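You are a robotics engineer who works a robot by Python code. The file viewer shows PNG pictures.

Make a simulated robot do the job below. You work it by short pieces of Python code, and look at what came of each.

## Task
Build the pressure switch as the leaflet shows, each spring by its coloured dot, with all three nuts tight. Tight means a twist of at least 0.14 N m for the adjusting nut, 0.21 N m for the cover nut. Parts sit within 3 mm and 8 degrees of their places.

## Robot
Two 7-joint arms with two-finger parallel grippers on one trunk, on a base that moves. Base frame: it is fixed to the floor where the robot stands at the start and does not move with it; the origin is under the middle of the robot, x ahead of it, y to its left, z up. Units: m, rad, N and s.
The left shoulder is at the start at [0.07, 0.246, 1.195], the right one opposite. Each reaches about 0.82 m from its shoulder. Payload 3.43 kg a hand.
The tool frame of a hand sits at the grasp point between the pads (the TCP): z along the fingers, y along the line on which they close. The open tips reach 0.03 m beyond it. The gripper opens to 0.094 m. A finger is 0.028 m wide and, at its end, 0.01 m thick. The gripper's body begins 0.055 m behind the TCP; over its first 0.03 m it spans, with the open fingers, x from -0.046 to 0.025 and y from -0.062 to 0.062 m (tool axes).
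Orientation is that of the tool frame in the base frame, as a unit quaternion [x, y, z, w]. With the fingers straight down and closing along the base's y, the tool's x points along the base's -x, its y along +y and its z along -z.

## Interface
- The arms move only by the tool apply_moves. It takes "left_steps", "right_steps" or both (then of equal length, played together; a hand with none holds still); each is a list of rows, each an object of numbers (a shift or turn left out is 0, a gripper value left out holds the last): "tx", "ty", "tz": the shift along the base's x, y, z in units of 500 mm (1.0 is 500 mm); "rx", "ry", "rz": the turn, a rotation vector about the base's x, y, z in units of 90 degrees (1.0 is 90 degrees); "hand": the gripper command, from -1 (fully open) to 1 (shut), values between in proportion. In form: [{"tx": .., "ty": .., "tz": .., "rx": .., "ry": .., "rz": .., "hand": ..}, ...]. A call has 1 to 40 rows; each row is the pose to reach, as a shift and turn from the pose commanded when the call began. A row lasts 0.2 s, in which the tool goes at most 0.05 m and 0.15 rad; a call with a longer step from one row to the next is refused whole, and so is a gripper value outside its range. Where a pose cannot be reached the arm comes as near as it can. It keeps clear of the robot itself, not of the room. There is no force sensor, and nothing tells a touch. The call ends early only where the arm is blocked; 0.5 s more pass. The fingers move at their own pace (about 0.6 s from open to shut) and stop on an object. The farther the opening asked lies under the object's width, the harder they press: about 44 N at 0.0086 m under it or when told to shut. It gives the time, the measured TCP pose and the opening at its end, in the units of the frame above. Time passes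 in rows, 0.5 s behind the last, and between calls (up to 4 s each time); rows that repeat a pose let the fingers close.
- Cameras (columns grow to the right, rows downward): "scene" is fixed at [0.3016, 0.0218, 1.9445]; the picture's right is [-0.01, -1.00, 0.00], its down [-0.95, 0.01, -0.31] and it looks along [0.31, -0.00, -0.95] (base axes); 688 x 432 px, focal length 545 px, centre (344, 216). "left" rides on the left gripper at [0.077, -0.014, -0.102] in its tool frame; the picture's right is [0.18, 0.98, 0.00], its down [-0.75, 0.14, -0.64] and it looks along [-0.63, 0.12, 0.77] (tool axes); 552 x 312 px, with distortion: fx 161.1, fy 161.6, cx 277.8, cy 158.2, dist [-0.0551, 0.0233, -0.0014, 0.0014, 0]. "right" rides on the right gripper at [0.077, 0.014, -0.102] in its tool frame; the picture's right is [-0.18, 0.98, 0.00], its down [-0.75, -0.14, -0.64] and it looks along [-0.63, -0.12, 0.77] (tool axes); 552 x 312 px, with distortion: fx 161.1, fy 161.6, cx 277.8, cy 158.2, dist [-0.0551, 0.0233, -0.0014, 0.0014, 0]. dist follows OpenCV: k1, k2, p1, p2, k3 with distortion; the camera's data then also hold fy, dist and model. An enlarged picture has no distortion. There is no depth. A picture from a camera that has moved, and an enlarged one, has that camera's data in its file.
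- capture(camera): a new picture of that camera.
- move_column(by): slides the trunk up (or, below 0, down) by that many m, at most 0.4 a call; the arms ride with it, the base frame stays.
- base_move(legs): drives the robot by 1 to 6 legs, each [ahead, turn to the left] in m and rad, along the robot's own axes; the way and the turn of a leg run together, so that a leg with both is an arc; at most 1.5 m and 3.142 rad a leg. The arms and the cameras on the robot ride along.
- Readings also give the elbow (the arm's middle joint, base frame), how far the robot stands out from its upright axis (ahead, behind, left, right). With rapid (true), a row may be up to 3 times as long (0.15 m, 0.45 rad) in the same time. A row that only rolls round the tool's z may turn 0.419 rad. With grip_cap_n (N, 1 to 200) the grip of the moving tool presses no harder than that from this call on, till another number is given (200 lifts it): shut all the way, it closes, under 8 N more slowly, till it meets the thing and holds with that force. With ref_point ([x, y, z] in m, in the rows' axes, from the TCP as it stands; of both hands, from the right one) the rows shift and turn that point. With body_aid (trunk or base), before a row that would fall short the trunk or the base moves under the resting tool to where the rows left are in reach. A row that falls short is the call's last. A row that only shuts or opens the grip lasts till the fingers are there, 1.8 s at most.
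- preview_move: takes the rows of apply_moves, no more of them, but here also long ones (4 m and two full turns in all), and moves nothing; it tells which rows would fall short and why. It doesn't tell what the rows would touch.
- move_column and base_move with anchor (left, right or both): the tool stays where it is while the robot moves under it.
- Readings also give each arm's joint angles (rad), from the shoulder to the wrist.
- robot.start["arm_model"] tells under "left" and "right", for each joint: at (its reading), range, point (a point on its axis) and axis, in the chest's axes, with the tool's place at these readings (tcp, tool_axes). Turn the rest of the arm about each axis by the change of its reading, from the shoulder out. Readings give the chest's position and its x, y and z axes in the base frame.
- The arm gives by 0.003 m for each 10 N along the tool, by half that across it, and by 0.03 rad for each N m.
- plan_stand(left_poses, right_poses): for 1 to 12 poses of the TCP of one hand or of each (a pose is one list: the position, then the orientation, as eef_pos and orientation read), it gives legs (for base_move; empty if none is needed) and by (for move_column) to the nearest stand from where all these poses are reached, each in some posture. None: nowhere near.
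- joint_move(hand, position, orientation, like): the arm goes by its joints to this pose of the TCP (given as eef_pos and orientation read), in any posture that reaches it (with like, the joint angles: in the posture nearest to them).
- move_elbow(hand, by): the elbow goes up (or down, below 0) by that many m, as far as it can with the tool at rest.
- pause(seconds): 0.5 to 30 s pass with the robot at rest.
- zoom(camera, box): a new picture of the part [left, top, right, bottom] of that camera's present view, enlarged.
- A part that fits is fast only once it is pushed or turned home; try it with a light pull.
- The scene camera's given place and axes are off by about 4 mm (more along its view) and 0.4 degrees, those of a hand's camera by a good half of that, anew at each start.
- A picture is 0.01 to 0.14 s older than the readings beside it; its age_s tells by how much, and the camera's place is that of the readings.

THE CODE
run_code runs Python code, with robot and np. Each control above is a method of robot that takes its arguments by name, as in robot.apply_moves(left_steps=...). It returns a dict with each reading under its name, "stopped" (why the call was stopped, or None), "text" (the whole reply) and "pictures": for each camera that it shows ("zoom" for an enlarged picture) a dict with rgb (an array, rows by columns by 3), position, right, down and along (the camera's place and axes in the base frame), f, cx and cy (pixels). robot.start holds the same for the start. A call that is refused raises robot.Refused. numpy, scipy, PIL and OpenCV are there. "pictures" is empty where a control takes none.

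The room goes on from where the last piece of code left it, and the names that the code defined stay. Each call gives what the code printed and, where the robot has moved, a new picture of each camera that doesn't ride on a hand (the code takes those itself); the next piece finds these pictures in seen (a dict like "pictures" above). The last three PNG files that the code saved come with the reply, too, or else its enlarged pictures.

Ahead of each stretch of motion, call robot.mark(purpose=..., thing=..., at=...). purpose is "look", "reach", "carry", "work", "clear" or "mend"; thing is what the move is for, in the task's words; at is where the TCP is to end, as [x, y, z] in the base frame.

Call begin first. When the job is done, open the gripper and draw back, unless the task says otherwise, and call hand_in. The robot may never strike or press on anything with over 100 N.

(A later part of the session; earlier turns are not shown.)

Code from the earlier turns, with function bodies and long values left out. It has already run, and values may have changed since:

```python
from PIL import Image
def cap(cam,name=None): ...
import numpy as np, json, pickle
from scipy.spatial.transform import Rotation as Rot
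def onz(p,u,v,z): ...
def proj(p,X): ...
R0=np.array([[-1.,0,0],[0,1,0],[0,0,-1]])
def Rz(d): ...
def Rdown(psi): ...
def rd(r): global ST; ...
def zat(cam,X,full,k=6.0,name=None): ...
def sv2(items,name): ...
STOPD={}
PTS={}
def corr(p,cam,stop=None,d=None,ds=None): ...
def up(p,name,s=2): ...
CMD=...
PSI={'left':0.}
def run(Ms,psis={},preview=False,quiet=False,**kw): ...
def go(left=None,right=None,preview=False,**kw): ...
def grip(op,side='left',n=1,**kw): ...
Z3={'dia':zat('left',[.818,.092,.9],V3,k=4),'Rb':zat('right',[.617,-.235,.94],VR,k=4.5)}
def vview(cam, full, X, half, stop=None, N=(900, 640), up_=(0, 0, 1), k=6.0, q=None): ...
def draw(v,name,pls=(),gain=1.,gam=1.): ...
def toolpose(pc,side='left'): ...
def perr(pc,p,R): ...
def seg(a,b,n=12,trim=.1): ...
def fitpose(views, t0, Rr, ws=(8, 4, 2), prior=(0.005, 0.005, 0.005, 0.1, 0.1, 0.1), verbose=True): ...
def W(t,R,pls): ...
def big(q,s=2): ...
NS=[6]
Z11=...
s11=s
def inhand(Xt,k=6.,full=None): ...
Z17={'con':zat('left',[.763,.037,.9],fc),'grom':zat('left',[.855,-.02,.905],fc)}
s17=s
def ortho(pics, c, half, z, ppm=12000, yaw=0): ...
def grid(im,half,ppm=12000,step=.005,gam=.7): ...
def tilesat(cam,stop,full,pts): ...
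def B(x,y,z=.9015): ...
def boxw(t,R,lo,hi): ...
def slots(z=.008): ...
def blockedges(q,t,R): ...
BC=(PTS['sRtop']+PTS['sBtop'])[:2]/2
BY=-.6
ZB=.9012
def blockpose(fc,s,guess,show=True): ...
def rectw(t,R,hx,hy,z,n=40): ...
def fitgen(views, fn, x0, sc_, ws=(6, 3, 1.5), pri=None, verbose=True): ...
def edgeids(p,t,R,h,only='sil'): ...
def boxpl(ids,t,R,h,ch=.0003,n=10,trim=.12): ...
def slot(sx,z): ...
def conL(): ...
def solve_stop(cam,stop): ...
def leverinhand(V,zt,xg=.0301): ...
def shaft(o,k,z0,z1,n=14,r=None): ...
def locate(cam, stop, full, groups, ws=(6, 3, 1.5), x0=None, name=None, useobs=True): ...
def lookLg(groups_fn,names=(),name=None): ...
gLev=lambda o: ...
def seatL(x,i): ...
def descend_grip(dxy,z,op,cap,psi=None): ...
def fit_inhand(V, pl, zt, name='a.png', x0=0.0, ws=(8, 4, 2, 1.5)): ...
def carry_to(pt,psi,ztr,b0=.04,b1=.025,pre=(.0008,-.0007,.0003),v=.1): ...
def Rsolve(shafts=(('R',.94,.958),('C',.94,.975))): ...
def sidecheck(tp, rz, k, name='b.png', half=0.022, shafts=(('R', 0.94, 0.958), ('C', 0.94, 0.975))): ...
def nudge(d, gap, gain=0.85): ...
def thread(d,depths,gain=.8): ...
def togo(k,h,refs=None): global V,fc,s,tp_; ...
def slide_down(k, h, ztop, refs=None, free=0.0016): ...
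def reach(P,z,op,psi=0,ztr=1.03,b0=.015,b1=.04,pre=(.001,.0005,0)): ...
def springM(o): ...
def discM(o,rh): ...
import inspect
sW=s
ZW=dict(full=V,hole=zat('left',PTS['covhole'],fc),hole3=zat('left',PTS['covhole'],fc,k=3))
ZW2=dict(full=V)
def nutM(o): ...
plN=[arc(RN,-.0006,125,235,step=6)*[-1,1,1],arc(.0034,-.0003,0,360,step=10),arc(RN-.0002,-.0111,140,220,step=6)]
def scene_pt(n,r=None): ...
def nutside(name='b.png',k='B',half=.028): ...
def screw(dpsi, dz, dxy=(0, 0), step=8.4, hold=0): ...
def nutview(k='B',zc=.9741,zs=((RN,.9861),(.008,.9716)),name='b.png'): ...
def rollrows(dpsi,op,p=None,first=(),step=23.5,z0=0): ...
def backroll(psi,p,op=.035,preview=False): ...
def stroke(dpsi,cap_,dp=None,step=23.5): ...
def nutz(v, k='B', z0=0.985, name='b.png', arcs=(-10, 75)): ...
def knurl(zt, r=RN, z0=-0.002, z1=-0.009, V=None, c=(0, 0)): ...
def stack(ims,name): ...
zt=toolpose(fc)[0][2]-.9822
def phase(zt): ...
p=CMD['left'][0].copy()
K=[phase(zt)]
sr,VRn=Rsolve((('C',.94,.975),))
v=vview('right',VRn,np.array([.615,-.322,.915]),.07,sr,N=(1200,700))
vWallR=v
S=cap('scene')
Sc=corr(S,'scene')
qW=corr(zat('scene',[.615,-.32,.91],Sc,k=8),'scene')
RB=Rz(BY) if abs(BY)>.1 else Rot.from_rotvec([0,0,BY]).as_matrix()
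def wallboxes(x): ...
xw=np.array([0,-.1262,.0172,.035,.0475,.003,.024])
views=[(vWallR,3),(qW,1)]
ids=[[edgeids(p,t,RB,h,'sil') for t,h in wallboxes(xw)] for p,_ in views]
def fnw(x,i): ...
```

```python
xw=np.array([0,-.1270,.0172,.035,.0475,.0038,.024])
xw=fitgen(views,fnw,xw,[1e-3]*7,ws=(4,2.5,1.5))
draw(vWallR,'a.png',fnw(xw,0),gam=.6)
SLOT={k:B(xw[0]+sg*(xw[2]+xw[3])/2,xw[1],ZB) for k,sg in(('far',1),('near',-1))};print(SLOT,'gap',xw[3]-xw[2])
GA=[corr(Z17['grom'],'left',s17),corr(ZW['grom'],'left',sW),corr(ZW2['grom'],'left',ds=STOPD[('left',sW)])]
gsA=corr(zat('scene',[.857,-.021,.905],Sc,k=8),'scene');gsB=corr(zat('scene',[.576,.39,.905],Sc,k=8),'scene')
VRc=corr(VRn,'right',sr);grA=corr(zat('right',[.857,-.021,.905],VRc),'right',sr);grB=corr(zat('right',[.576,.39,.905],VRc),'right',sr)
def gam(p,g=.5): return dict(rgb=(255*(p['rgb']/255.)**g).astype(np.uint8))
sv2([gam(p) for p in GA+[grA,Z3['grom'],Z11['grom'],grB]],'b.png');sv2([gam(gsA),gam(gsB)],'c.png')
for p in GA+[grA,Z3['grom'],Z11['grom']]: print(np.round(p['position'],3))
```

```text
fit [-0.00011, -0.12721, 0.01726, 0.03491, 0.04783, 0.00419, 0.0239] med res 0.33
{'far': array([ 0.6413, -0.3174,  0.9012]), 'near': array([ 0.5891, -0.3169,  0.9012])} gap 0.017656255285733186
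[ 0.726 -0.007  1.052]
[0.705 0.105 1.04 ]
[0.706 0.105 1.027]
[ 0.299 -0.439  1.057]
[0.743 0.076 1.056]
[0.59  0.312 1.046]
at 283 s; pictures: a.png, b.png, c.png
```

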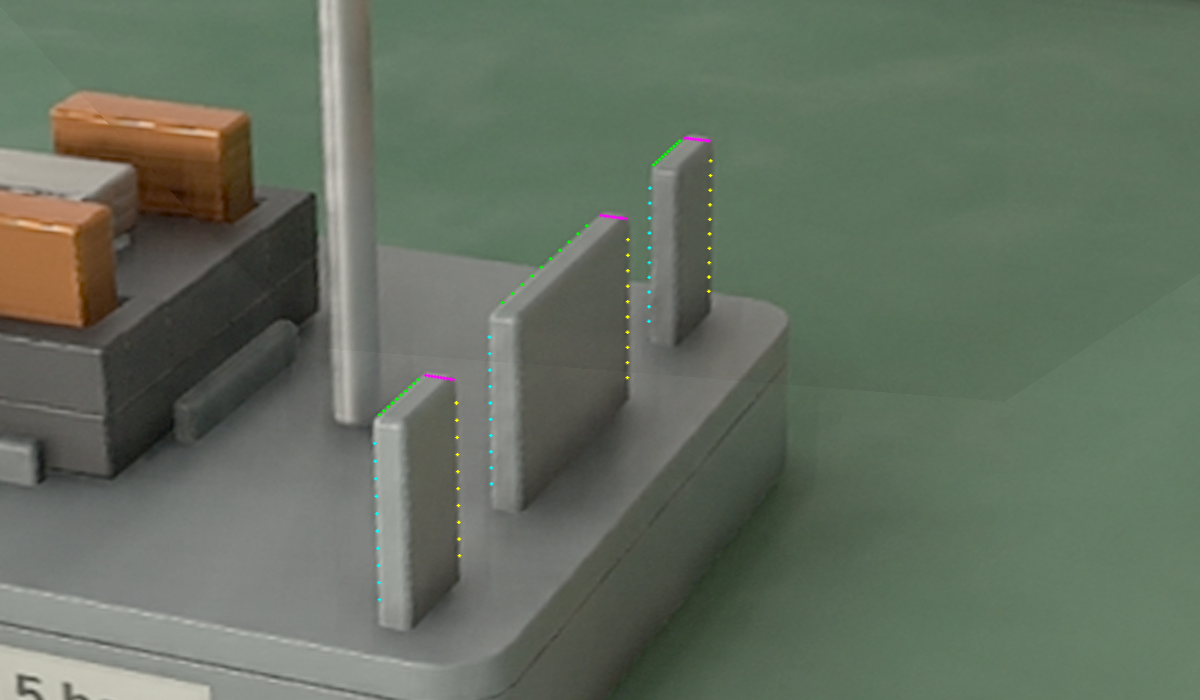

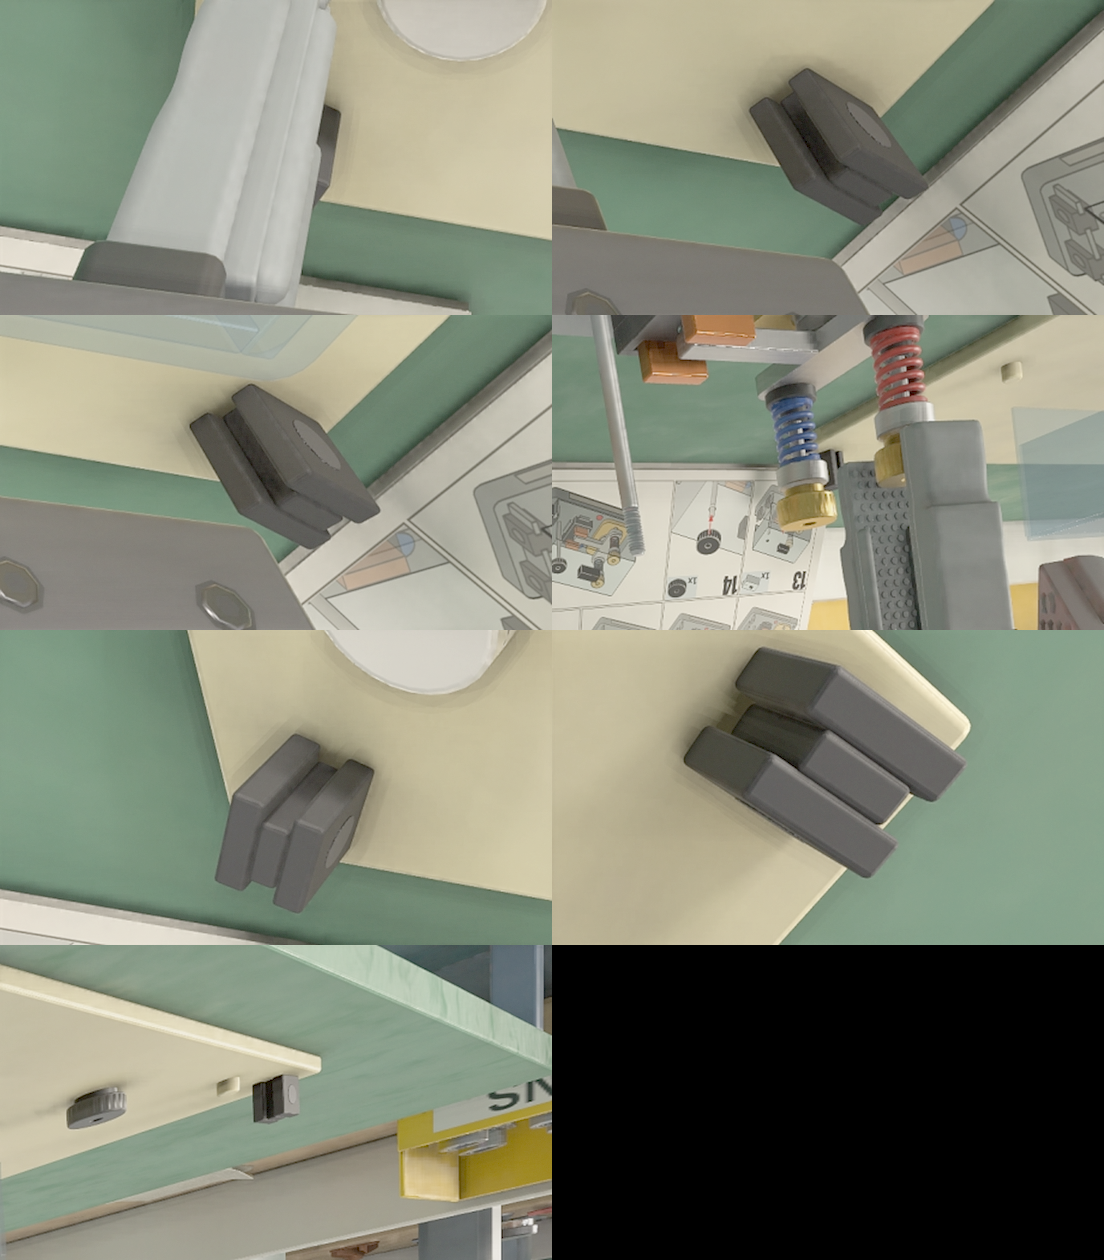

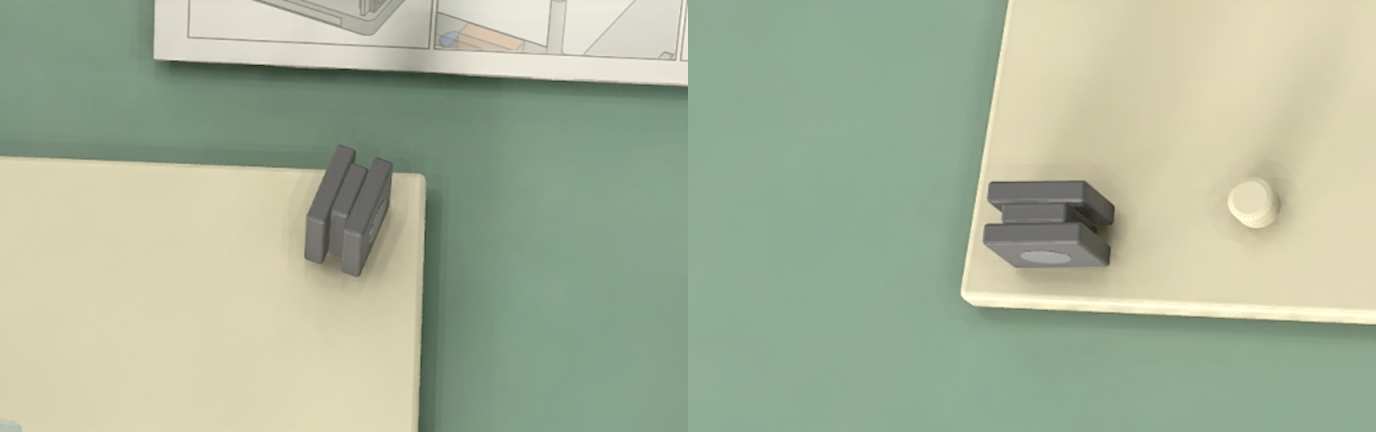

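```python
def gromboxes(g):
    L,T,m,l,H=g  # half length, half total thickness, half groove, half core length, height ; origin top centre
    return [(np.array([0,sg*(T+m)/2,-H/2]),np.array([L,(T-m)/2,H/2])) for sg in(-1,1)]+[(np.array([0,0,-H/2]),np.array([l,m,H/2]))]
def hidden(o,P,boxes,eps=2e-4):
    # o,P in the part frame
    hid=np.zeros(len(P),bool);D=o-P
    for c,h in boxes:
        h=h-eps*2.5
        with np.errstate(divide='ignore',invalid='ignore'):
            t1=(c-h-P)/D;t2=(c+h-P)/D
        tn=np.minimum(t1,t2).max(1);tf=np.maximum(t1,t2).min(1);hid|=(tf>np.maximum(tn,0))&(tn<1)
    return hid
def gromsel(o,t,R,g,only='sil',n=12):
    ol=R.T@(o-t);bx=gromboxes(g);sel=[]
    for k,(c,h) in enumerate(bx):
        for e in edgeids(dict(position=ol),c,np.eye(3),h,only):
            if k==2 and not(e[0]==1 and e[4]>0): continue
            Pp=boxpl([e],c,np.eye(3),h,ch=.0003,n=n)[0];vis=~hidden(ol,Pp,[b for j,b in enumerate(bx) if j!=k])
            if vis.sum()>=4: sel.append((k,e,vis))
    return sel
def grompl(sel,t,R,g,n=12):
    bx=gromboxes(g);return [t+boxpl([e],bx[k][0],np.eye(3),bx[k][1],ch=.0003,n=n)[0][vis]@R.T for k,e,vis in sel]
g0=np.array([.0125,.008,.0028,.008,.024])
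vB=[corr(Z11['grom'],'left',s11),gsB];vA=[corr(Z3['grom'],'left',3),GA[1],gsA]
print(onz(gsB,346,213,.915),onz(gsA,349,190,.915),onz(gsA,345,150,.915),onz(gsA,316,218,.915))
tB=onz(gsB,346,213,.915);tA=onz(gsA,349,190,.915)
def show(vs,t,ya,g,name):
    ims=[]
    for p in vs:
        R=Rz(ya);pl=grompl(gromsel(p['position'],t,R,g),t,R,g);draw(big(p),'tmp.png',pl,gam=.5);im=np.array(Image.open('tmp.png'));u,v=(proj(big(p),t-[0,0,.012])[0]).astype(int)
        im=np.pad(im,((320,320),(320,320),(0,0)));ims.append(dict(rgb=im[v+60:v+580,u:u+640]))
    sv2(ims,name)
show(vB,tB,90,g0,'a.png');show(vA,tA,-20,g0,'b.png')
```

```text
[0.5747 0.387  0.915 ] [ 0.8598 -0.021   0.915 ] [ 0.8717 -0.0201  0.915 ] [ 0.8515 -0.0122  0.915 ]
at 283 s; pictures: a.png, tmp.png, b.png
```

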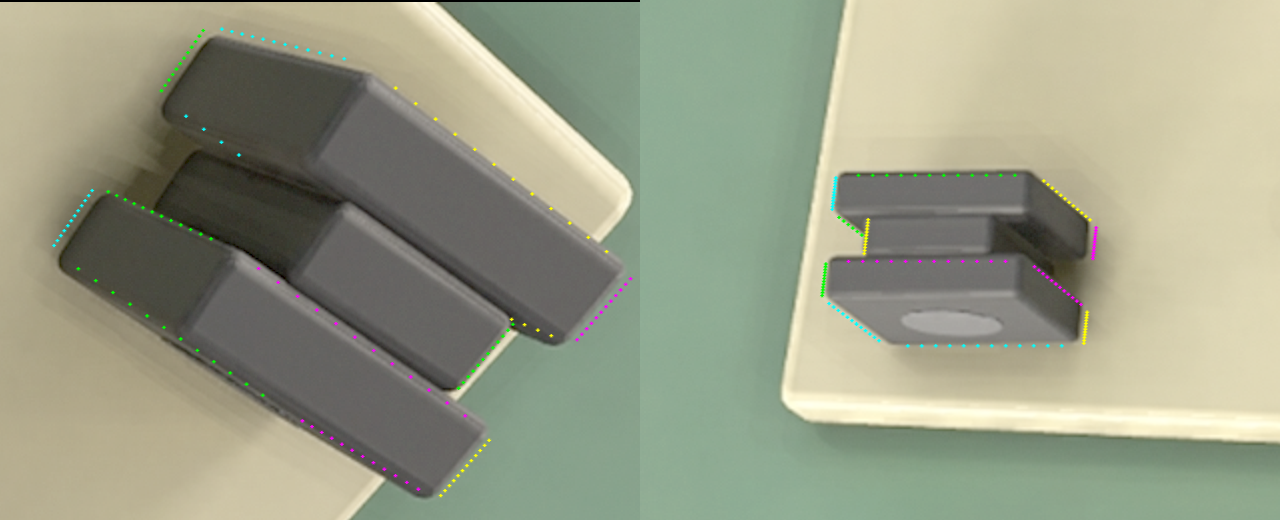

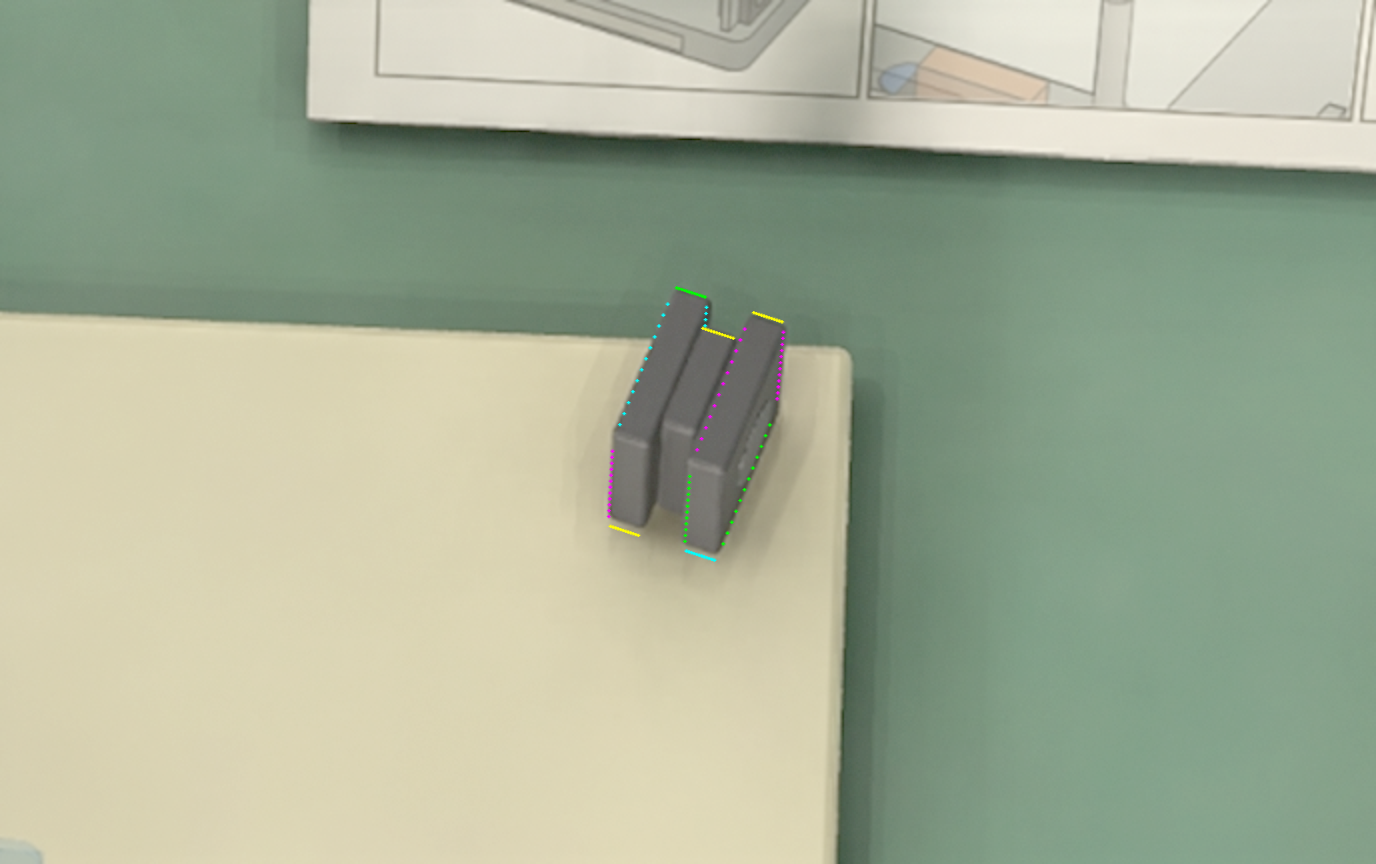

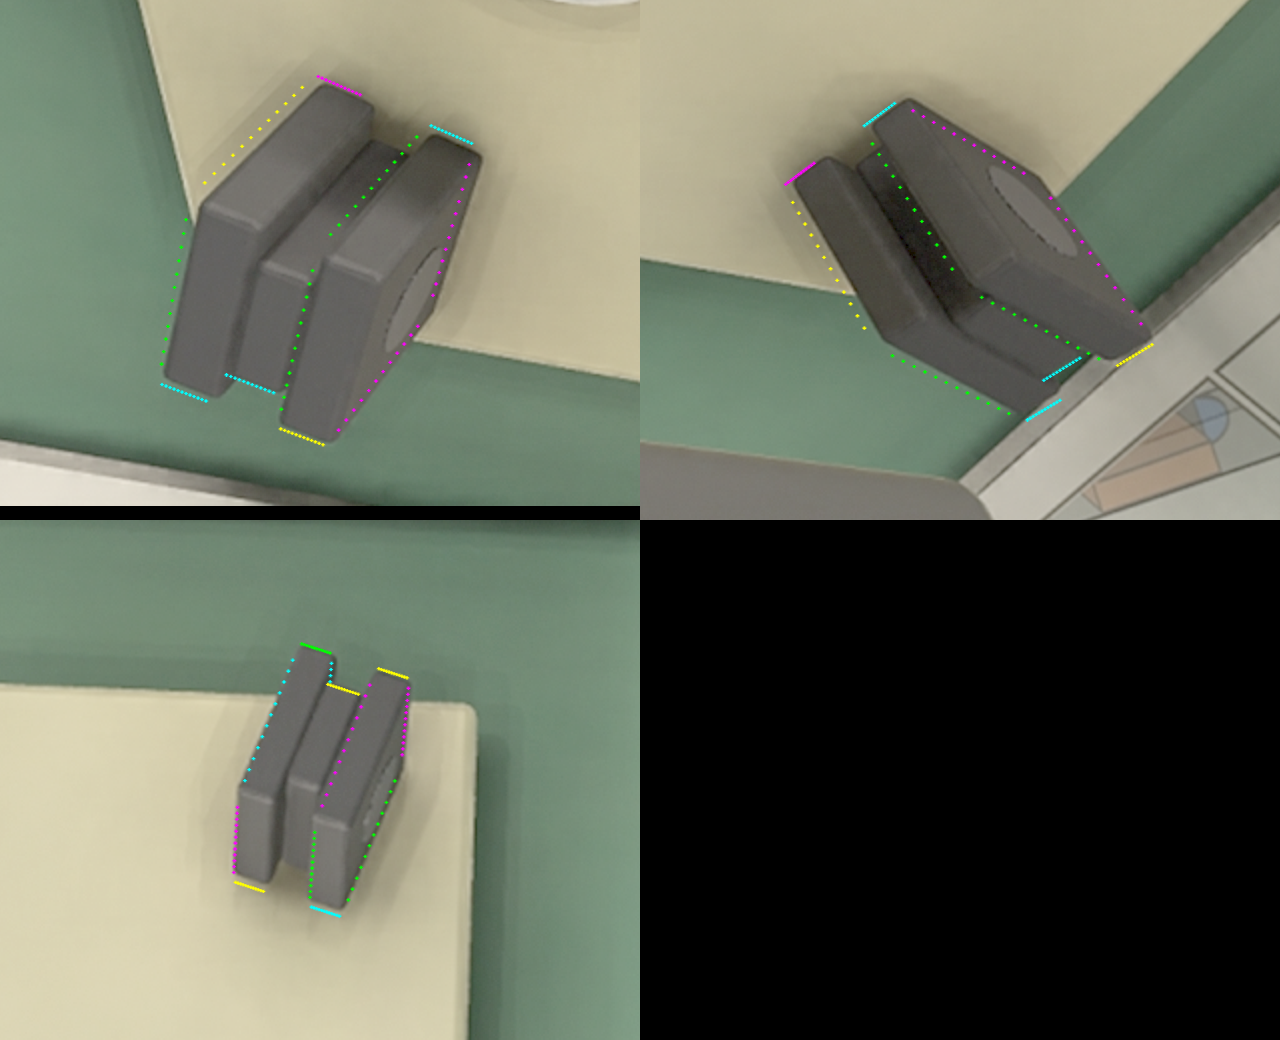

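```python
vs=[(p,1) for p in vB+vA];who=[0]*len(vB)+[1]*len(vA)
tA0=tA+[0.0003,.0005,0]
sels=[gromsel(p['position'],(tB,tA0)[w],Rz((90,-20)[w]),g0) for (p,_),w in zip(vs,who)]
def fng(x,i):
    w=who[i];g=x[:5];t=np.r_[x[5+3*w:7+3*w],x[11]+g[4]];return grompl(sels[i],t,Rz(x[7+3*w]),g)
xg=fitgen(vs,fng,np.r_[.012,g0[1:],tB[:2],90,tA0[:2],-20,.891],[1e-3]*7+[2,1e-3,1e-3,2,2e-4],ws=(8,4,2.5,1.5))
G=xg[:5];HG=G[4];GROM={'B':(np.r_[xg[5:7],xg[11]+HG],xg[7]),'A':(np.r_[xg[8:10],xg[11]+HG],xg[10])};print(G*1e3,GROM)
show(vB,*GROM['B'],G,'a.png');show(vA,*GROM['A'],G,'b.png')
import os;os.remove('tmp.png')
```

```text
fit [0.01195, 0.00828, 0.00217, 0.00815, 0.02415, 0.57497, 0.38753, 90.57071, 0.86076, -0.02097, -21.85999, 0.88994] med res 0.39
[11.9532  8.2817  2.1712  8.1501 24.1486] {'B': (array([0.575 , 0.3875, 0.9141]), np.float64(90.5707072862389)), 'A': (array([ 0.8608, -0.021 ,  0.9141]), np.float64(-21.859985286166207))}
at 283 s; pictures: a.png, b.png
```

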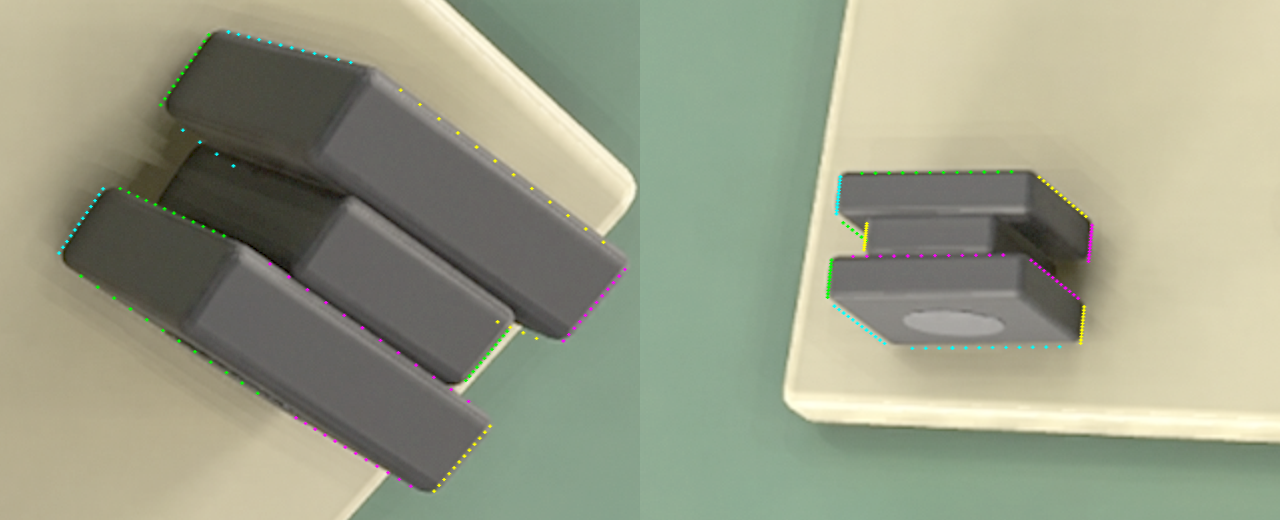

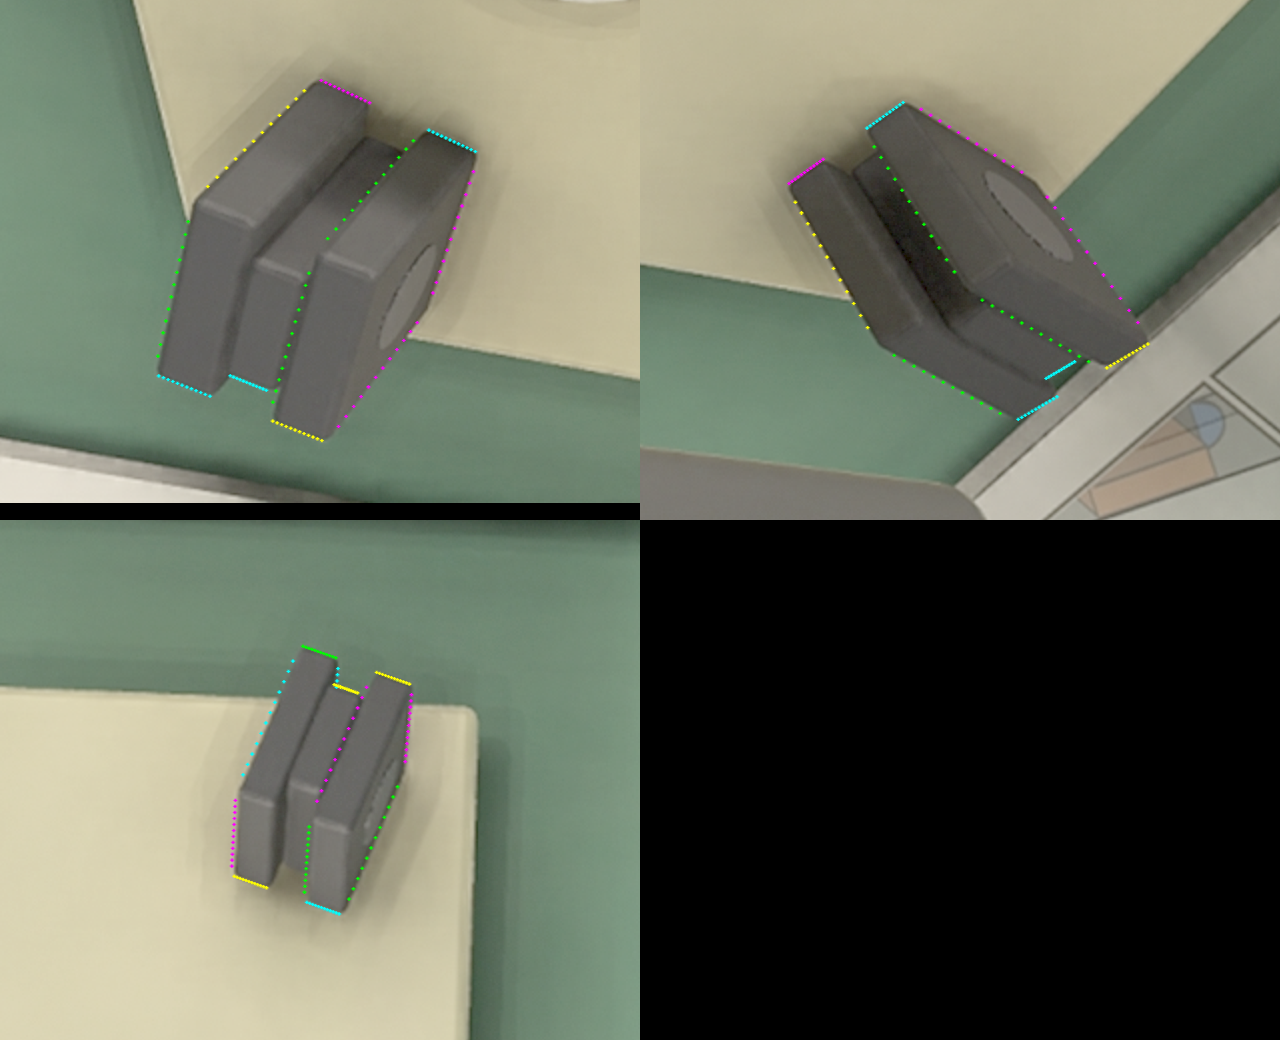

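```python
G=np.array([.01195,.0082,.0026,.00815,.02415])
tG,yG=GROM['B'];psi=yG-180
tgt=tG-Rdown(psi)@[.0025,0,0];p=np.array([tgt[0]-.001,tgt[1]-.001,.953])
x0,y0,z0=CMD['left'][0]
wp=[dict(p=[x0,y0,1.03],b=.012,psi=-245),dict(p=[p[0],p[1],1.03],b=.05,psi=psi-15,op=.030),dict(p=p,v=.14,psi=psi)]
r=go(wp,preview=True)
if 'every row' in r['text']:
    robot.mark(purpose='reach',thing='grommet',at=[float(tgt[0]),float(tgt[1]),0.9334])
    go(wp);print(ST['left_elbow'])
    def lookG(tG,yG,names=(),name='a.png'):
        NS[0]+=1;s=NS[0];V=cap('left');fc=corr(V,'left',s);q=corr(zat('left',tG-[0,0,.01],fc),'left',s)
        sel=gromsel(q['position'],tG,Rz(yG),G);fn=lambda x,i:grompl(sel,np.r_[x[:2],tG[2]],Rz(x[2]),G)
        x=fitgen([(q,1)],fn,[tG[0],tG[1],yG],[1e-3,1e-3,1],ws=(14,8,4,2,1.5));draw(big(q),name,fn(x,0),gam=.5)
        t,R=toolpose(fc);print('tool',t,perr(fc,*CMD['left']),'grommet - tool',np.round((x[:2]-t[:2])*1e3,2),'yaw',x[2]);return s,V,fc,x
    s,V,fc,x=lookG(tG,yG);up(V,'b.png')
```

```text
every row is in reach
left 25 rows cmd [0.574 0.384 0.953] psi -89.4292927137611 err mm [1.1 2.7 0.3] mrad [ 0.  -2.8  1.4] open 0.0301 q [1.847, 2.436, 1.34, 2.086, -1.117, -1.993, -0.705]
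["left joints allow a turn about the tool's z of: [2.618, -4.712]"]
[0.2428, 0.4239, 1.1311]
fit [0.57464, 0.38649, 89.68962] med res 0.59
tool [0.5744 0.3857 0.9545] (array([0.45, 1.71, 1.49]), array([-2. , -2.8, -0.1])) grommet - tool [0.19 0.75] yaw 89.68961935150168
at 288 s; pictures: scene, a.png, b.png
```

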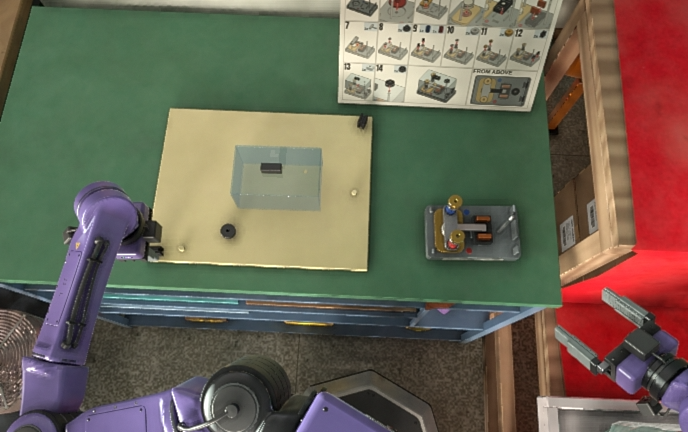

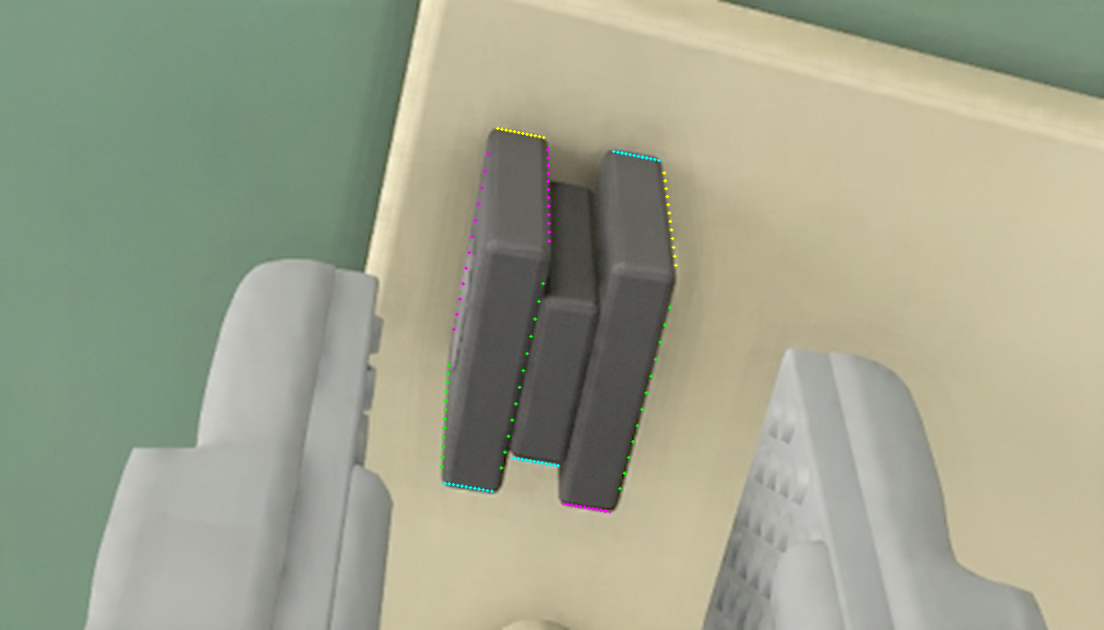

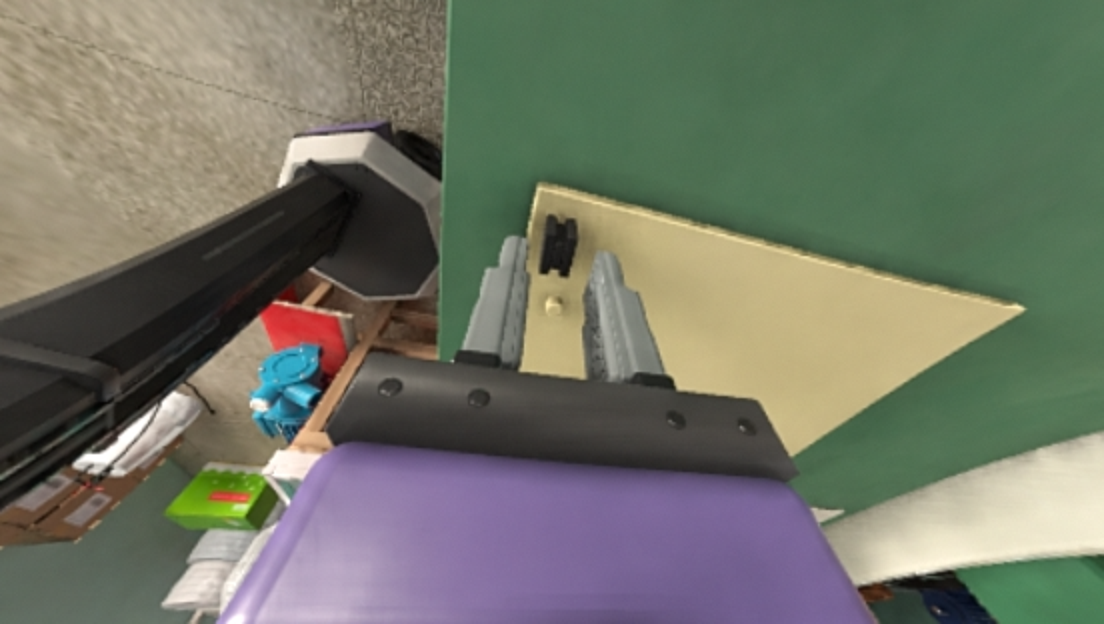

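```python
S6=cap('scene');S6c=corr(S6,'scene');SZ={}
for nm,X,k in(('wall',[.615,-.32,.91],8),('left',[.615,-.17,.9],6),('cov',[.715,.15,.95],4),('covR',[.715,.08,.94],6),('covL',[.715,.22,.94],6),('knob',[.714,.158,.99],8),('cnut',PTS['cnut'],8),('base',[.615,-.24,.92],4)): SZ[nm]=corr(zat('scene',X,S6c,k=k),'scene')
descend_grip((.0001,-.0008),.9328,.027,35,psi=-90)
def fitG_inhand(x0,zt,name='a.png',V=None,fixz=False):
    qh=inhand([x0,0,zt+.008],full=V);Rh=R0.T;t0=np.array([x0,0,zt]);o=qh['position']
    bx=gromboxes(G);sel=[]
    for k,e,vis in gromsel(o,t0,Rh,G,only='all'):
        if e[0]==1 and k<2 and not(e[2]==2 and False): sel.append((k,e,vis))     # short edges of the outer plates
        elif k==2: sel.append((k,e,vis))
    sel=[s_ for s_ in sel if not(s_[0]<2 and s_[1][3]<0 and s_[1][4]>0 and False)]
    return qh,sel
V=cap('left');fc=corr(V,'left');zt=toolpose(fc)[0][2]-GROM['B'][0][2];print(zt)
qh,sel=fitG_inhand(.002,zt,V=V);print([(k,e,int(v.sum())) for k,e,v in sel])
draw(big(qh),'a.png',grompl(gromsel(qh['position'],np.array([.002,0,zt]),R0.T,G,'all'),np.array([.002,0,zt]),R0.T,G),gam=.5)
up(SZ['base'],'b.png');up(SZ['cov'],'c.png')
```

```text
left 3 rows cmd [0.5741 0.3832 0.9328] psi -90 err mm [1.1 1.1 0. ] mrad [ 0.  -2.8 -0. ] open 0.0277 q [1.873, 2.438, 1.269, 2.079, -1.19, -1.937, -0.738]
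["left joints allow a turn about the tool's z of: [2.443, -4.014]"]
left 1 rows cmd [0.5741 0.3832 0.9328] psi -90 err mm [ 0.8 -0.2  0.6] mrad [ 0.  -2.8 -0. ] open 0.0153 q [1.873, 2.44, 1.279, 2.08, -1.178, -1.953, -0.731]
["left joints allow a turn about the tool's z of: [2.443, -4.014]"]
0.01927311268901244
[(0, (1, 0, 2, -1, -1), 12), (0, (1, 0, 2, -1, 1), 12), (0, (1, 0, 2, 1, 1), 12), (1, (1, 0, 2, -1, -1), 12), (1, (1, 0, 2, -1, 1), 12), (1, (1, 0, 2, 1, 1), 12), (2, (1, 0, 2, -1, 1), 12), (2, (1, 0, 2, 1, 1), 12)]
at 290 s; pictures: scene, a.png, b.png, c.png
```

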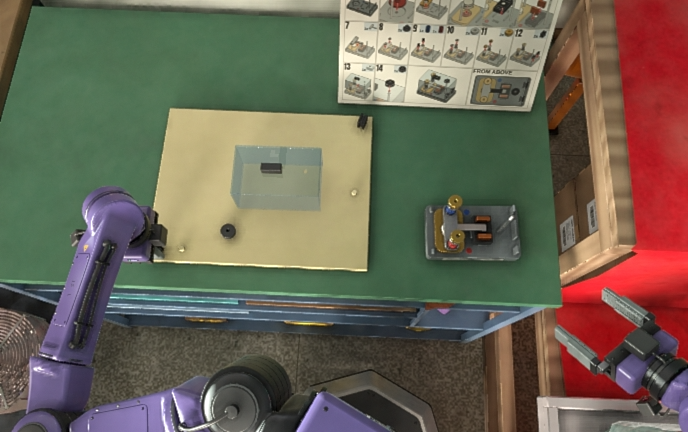

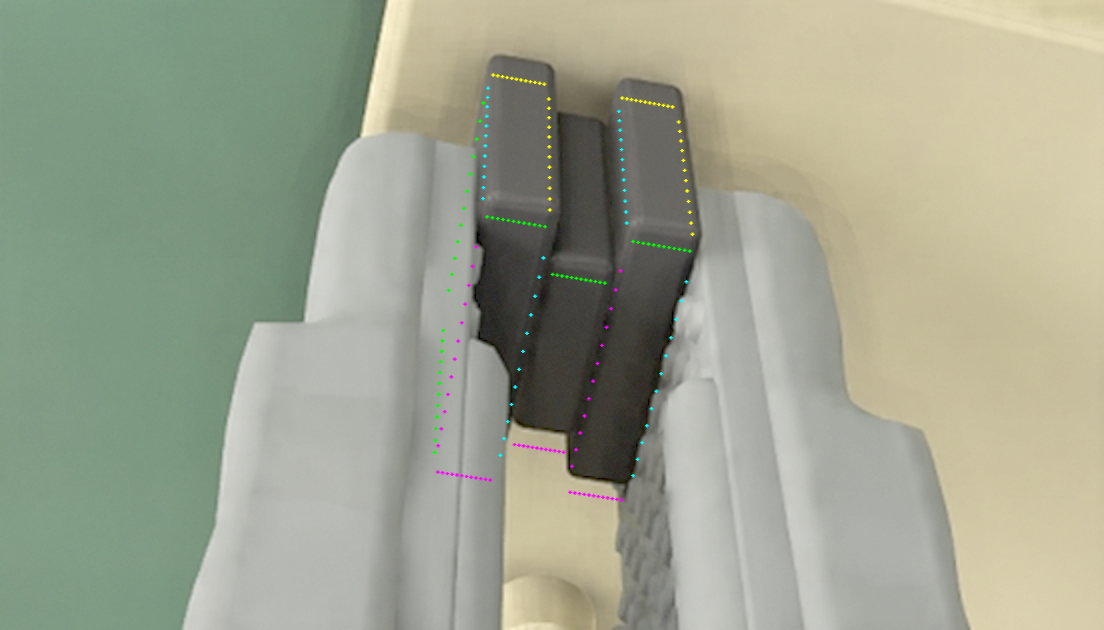

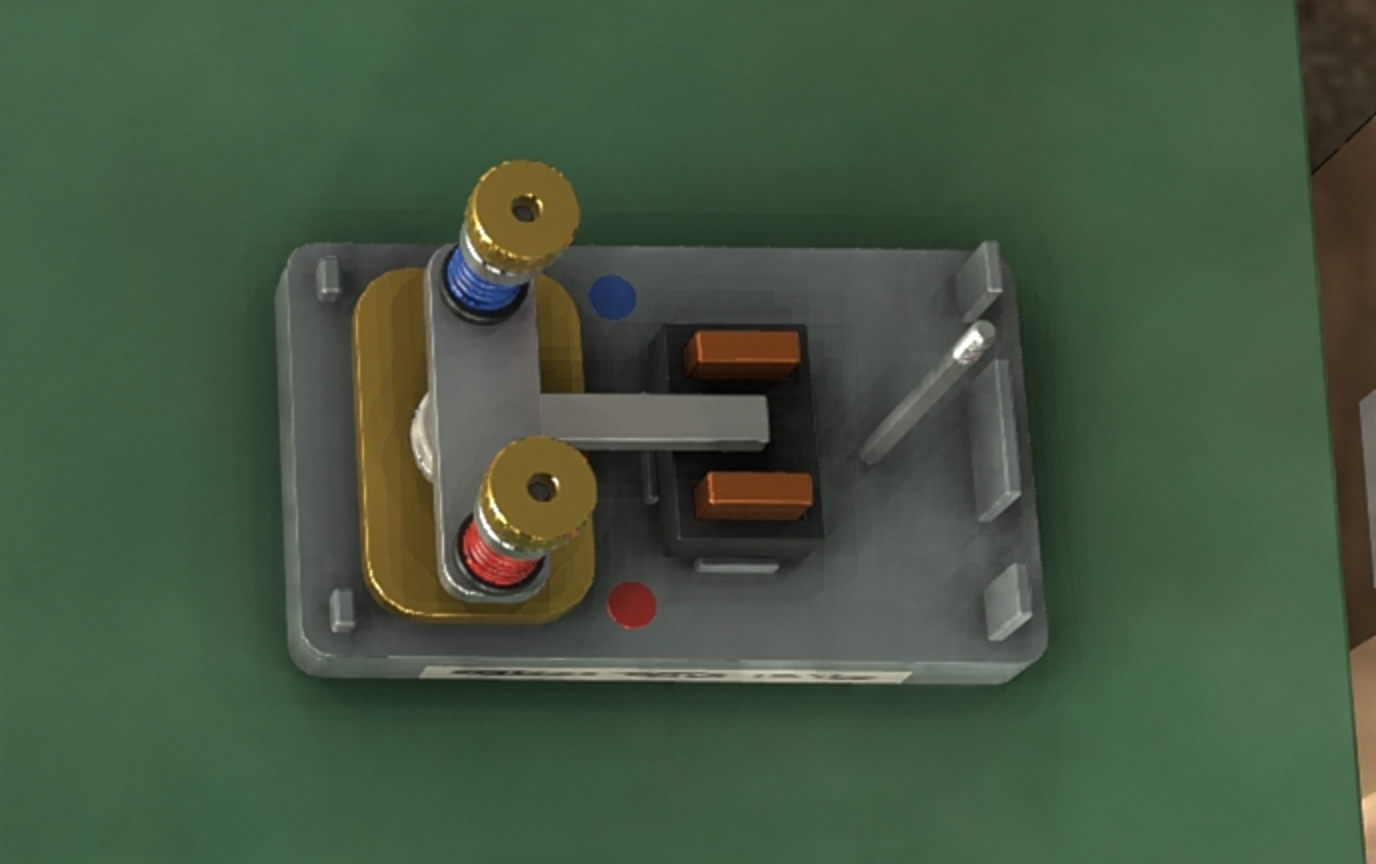

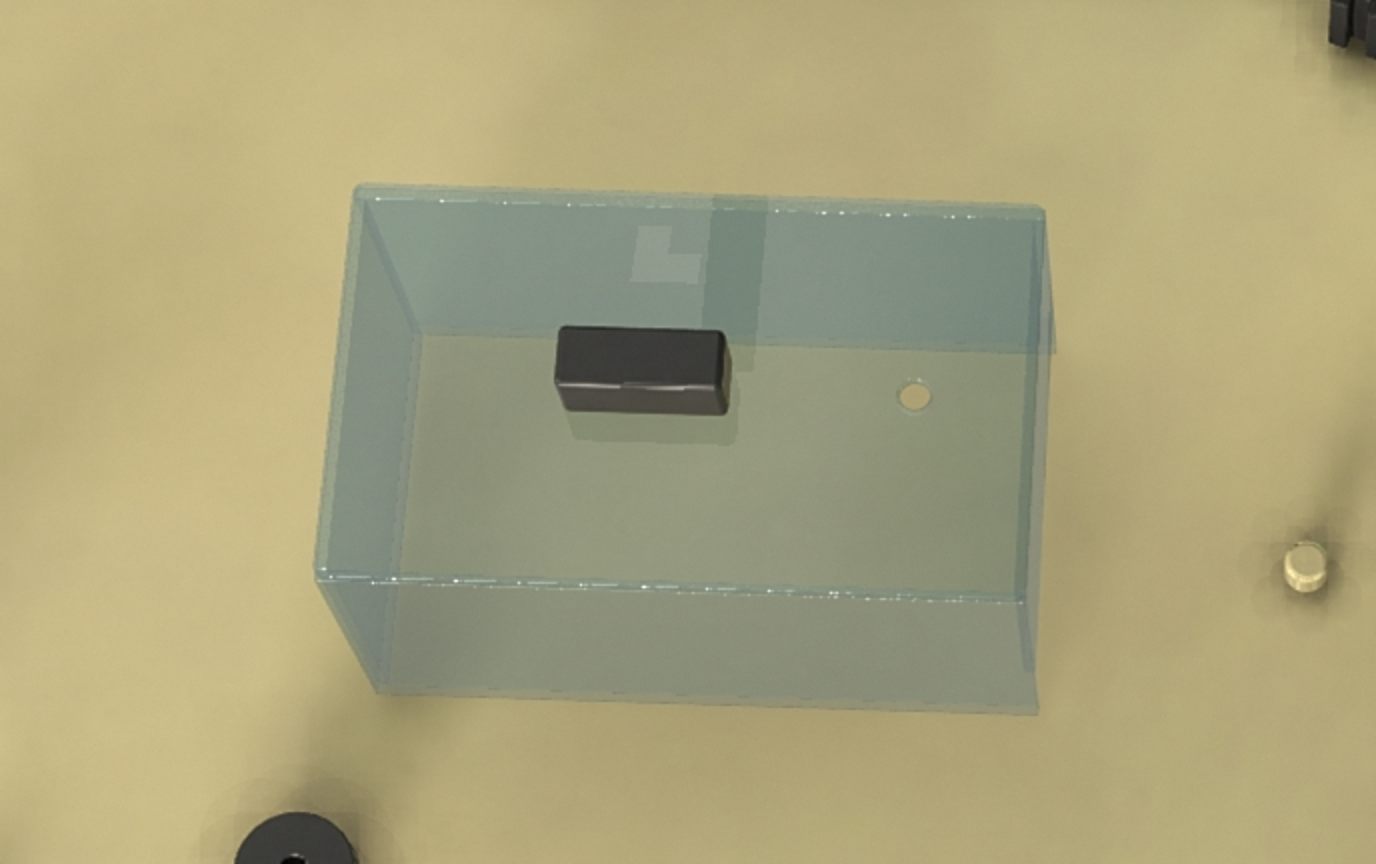

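```python
def plGhand():
    L,T,m,l,H=G;c=.0003;P=[]
    for sg in(-1,1): P.append(seg([-L+c,sg*m,-H+c],[-L+c,sg*T,-H+c],10,.22))
    P.append(seg([l-c,-m,-c],[l-c,m,-c],10,.25));P.append(seg([L-c,m,-c],[L-c,T,-c],10,.25))
    P.append(seg([-L+c,T-c,-H],[-L+c,T-c,-H*.45],10,.1));P.append(seg([-L+c,-m-c,-H],[-L+c,-m-c,-H*.75],6,.15));P.append(seg([-L+c,-T+c,-H],[-L+c,-T+c,-H*.7],6,.15))
    return P
def fitGh(x0,zt,name='a.png',V=None,zs=3e-4):
    qh=inhand([x0,0,zt+.008],full=V);pl=plGhand()
    t,R=fitpose([(qh,pl,1)],[x0,0,zt],R0.T,ws=(12,8,4,2,1.5),prior=(3e-3,1e-3,zs,.003,.003,.003),verbose=False)
    print('in hand',np.round(t*1e3,2),np.round(Rot.from_matrix(R@R0).as_rotvec()*1e3,1));draw(big(qh),name,W(t,R,pl),gam=.5);return t,R
HOLD=fitGh(.0035,zt,V=V)
ZWT=ZB+xw[6]
tgt=np.r_[SLOT['far'][:2],ZWT+HG+.004]-Rdown(BY)@HOLD[0];print(tgt)
robot.mark(purpose='carry',thing='grommet',at=[float(tgt[0]),float(tgt[1]),0.9447])
x0,y0,z0=CMD['left'][0];p=tgt-[.0008,0,0]
go([dict(p=[x0,y0,1.055],b=.07,psi=-80),dict(p=[p[0],p[1],1.055],b=.025,psi=BY),dict(p=p,v=.1)])
V=cap('left');HOLD=fitGh(HOLD[0][0],HOLD[0][2],V=V);up(V,'c.png')
sr,VRn=Rsolve((('C',.94,.975),));v=vview('right',VRn,np.r_[SLOT['far'][:2],.935],.04,sr);draw(v,'b.png',gam=.5)
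```

```text
in hand [ 4.46 -0.23 18.  ] [-0.5 -0.5  1.2]
[ 0.6457 -0.3172  0.9712]
left 24 rows cmd [ 0.6449 -0.3172  0.9712] psi -0.6 err mm [2.5 2.3 0.4] mrad [ 0.   0.  -1.5] open 0.0153 q [1.403, 0.126, 1.766, 0.991, -1.152, -1.986, 2.018]
["left joints allow a turn about the tool's z of: [5.061, -1.047]"]
in hand [ 4.36 -0.24 18.01] [-0.3 -0.6  0.3]
R stop [ 0.19  0.2   0.4   0.9  -0.34 -1.07] [0.4 0.3]
locate right [ 0.12  0.14  0.54  0.71 -0.1  -1.23] med px 0.21
at 295 s; pictures: scene, a.png, c.png, b.png
```

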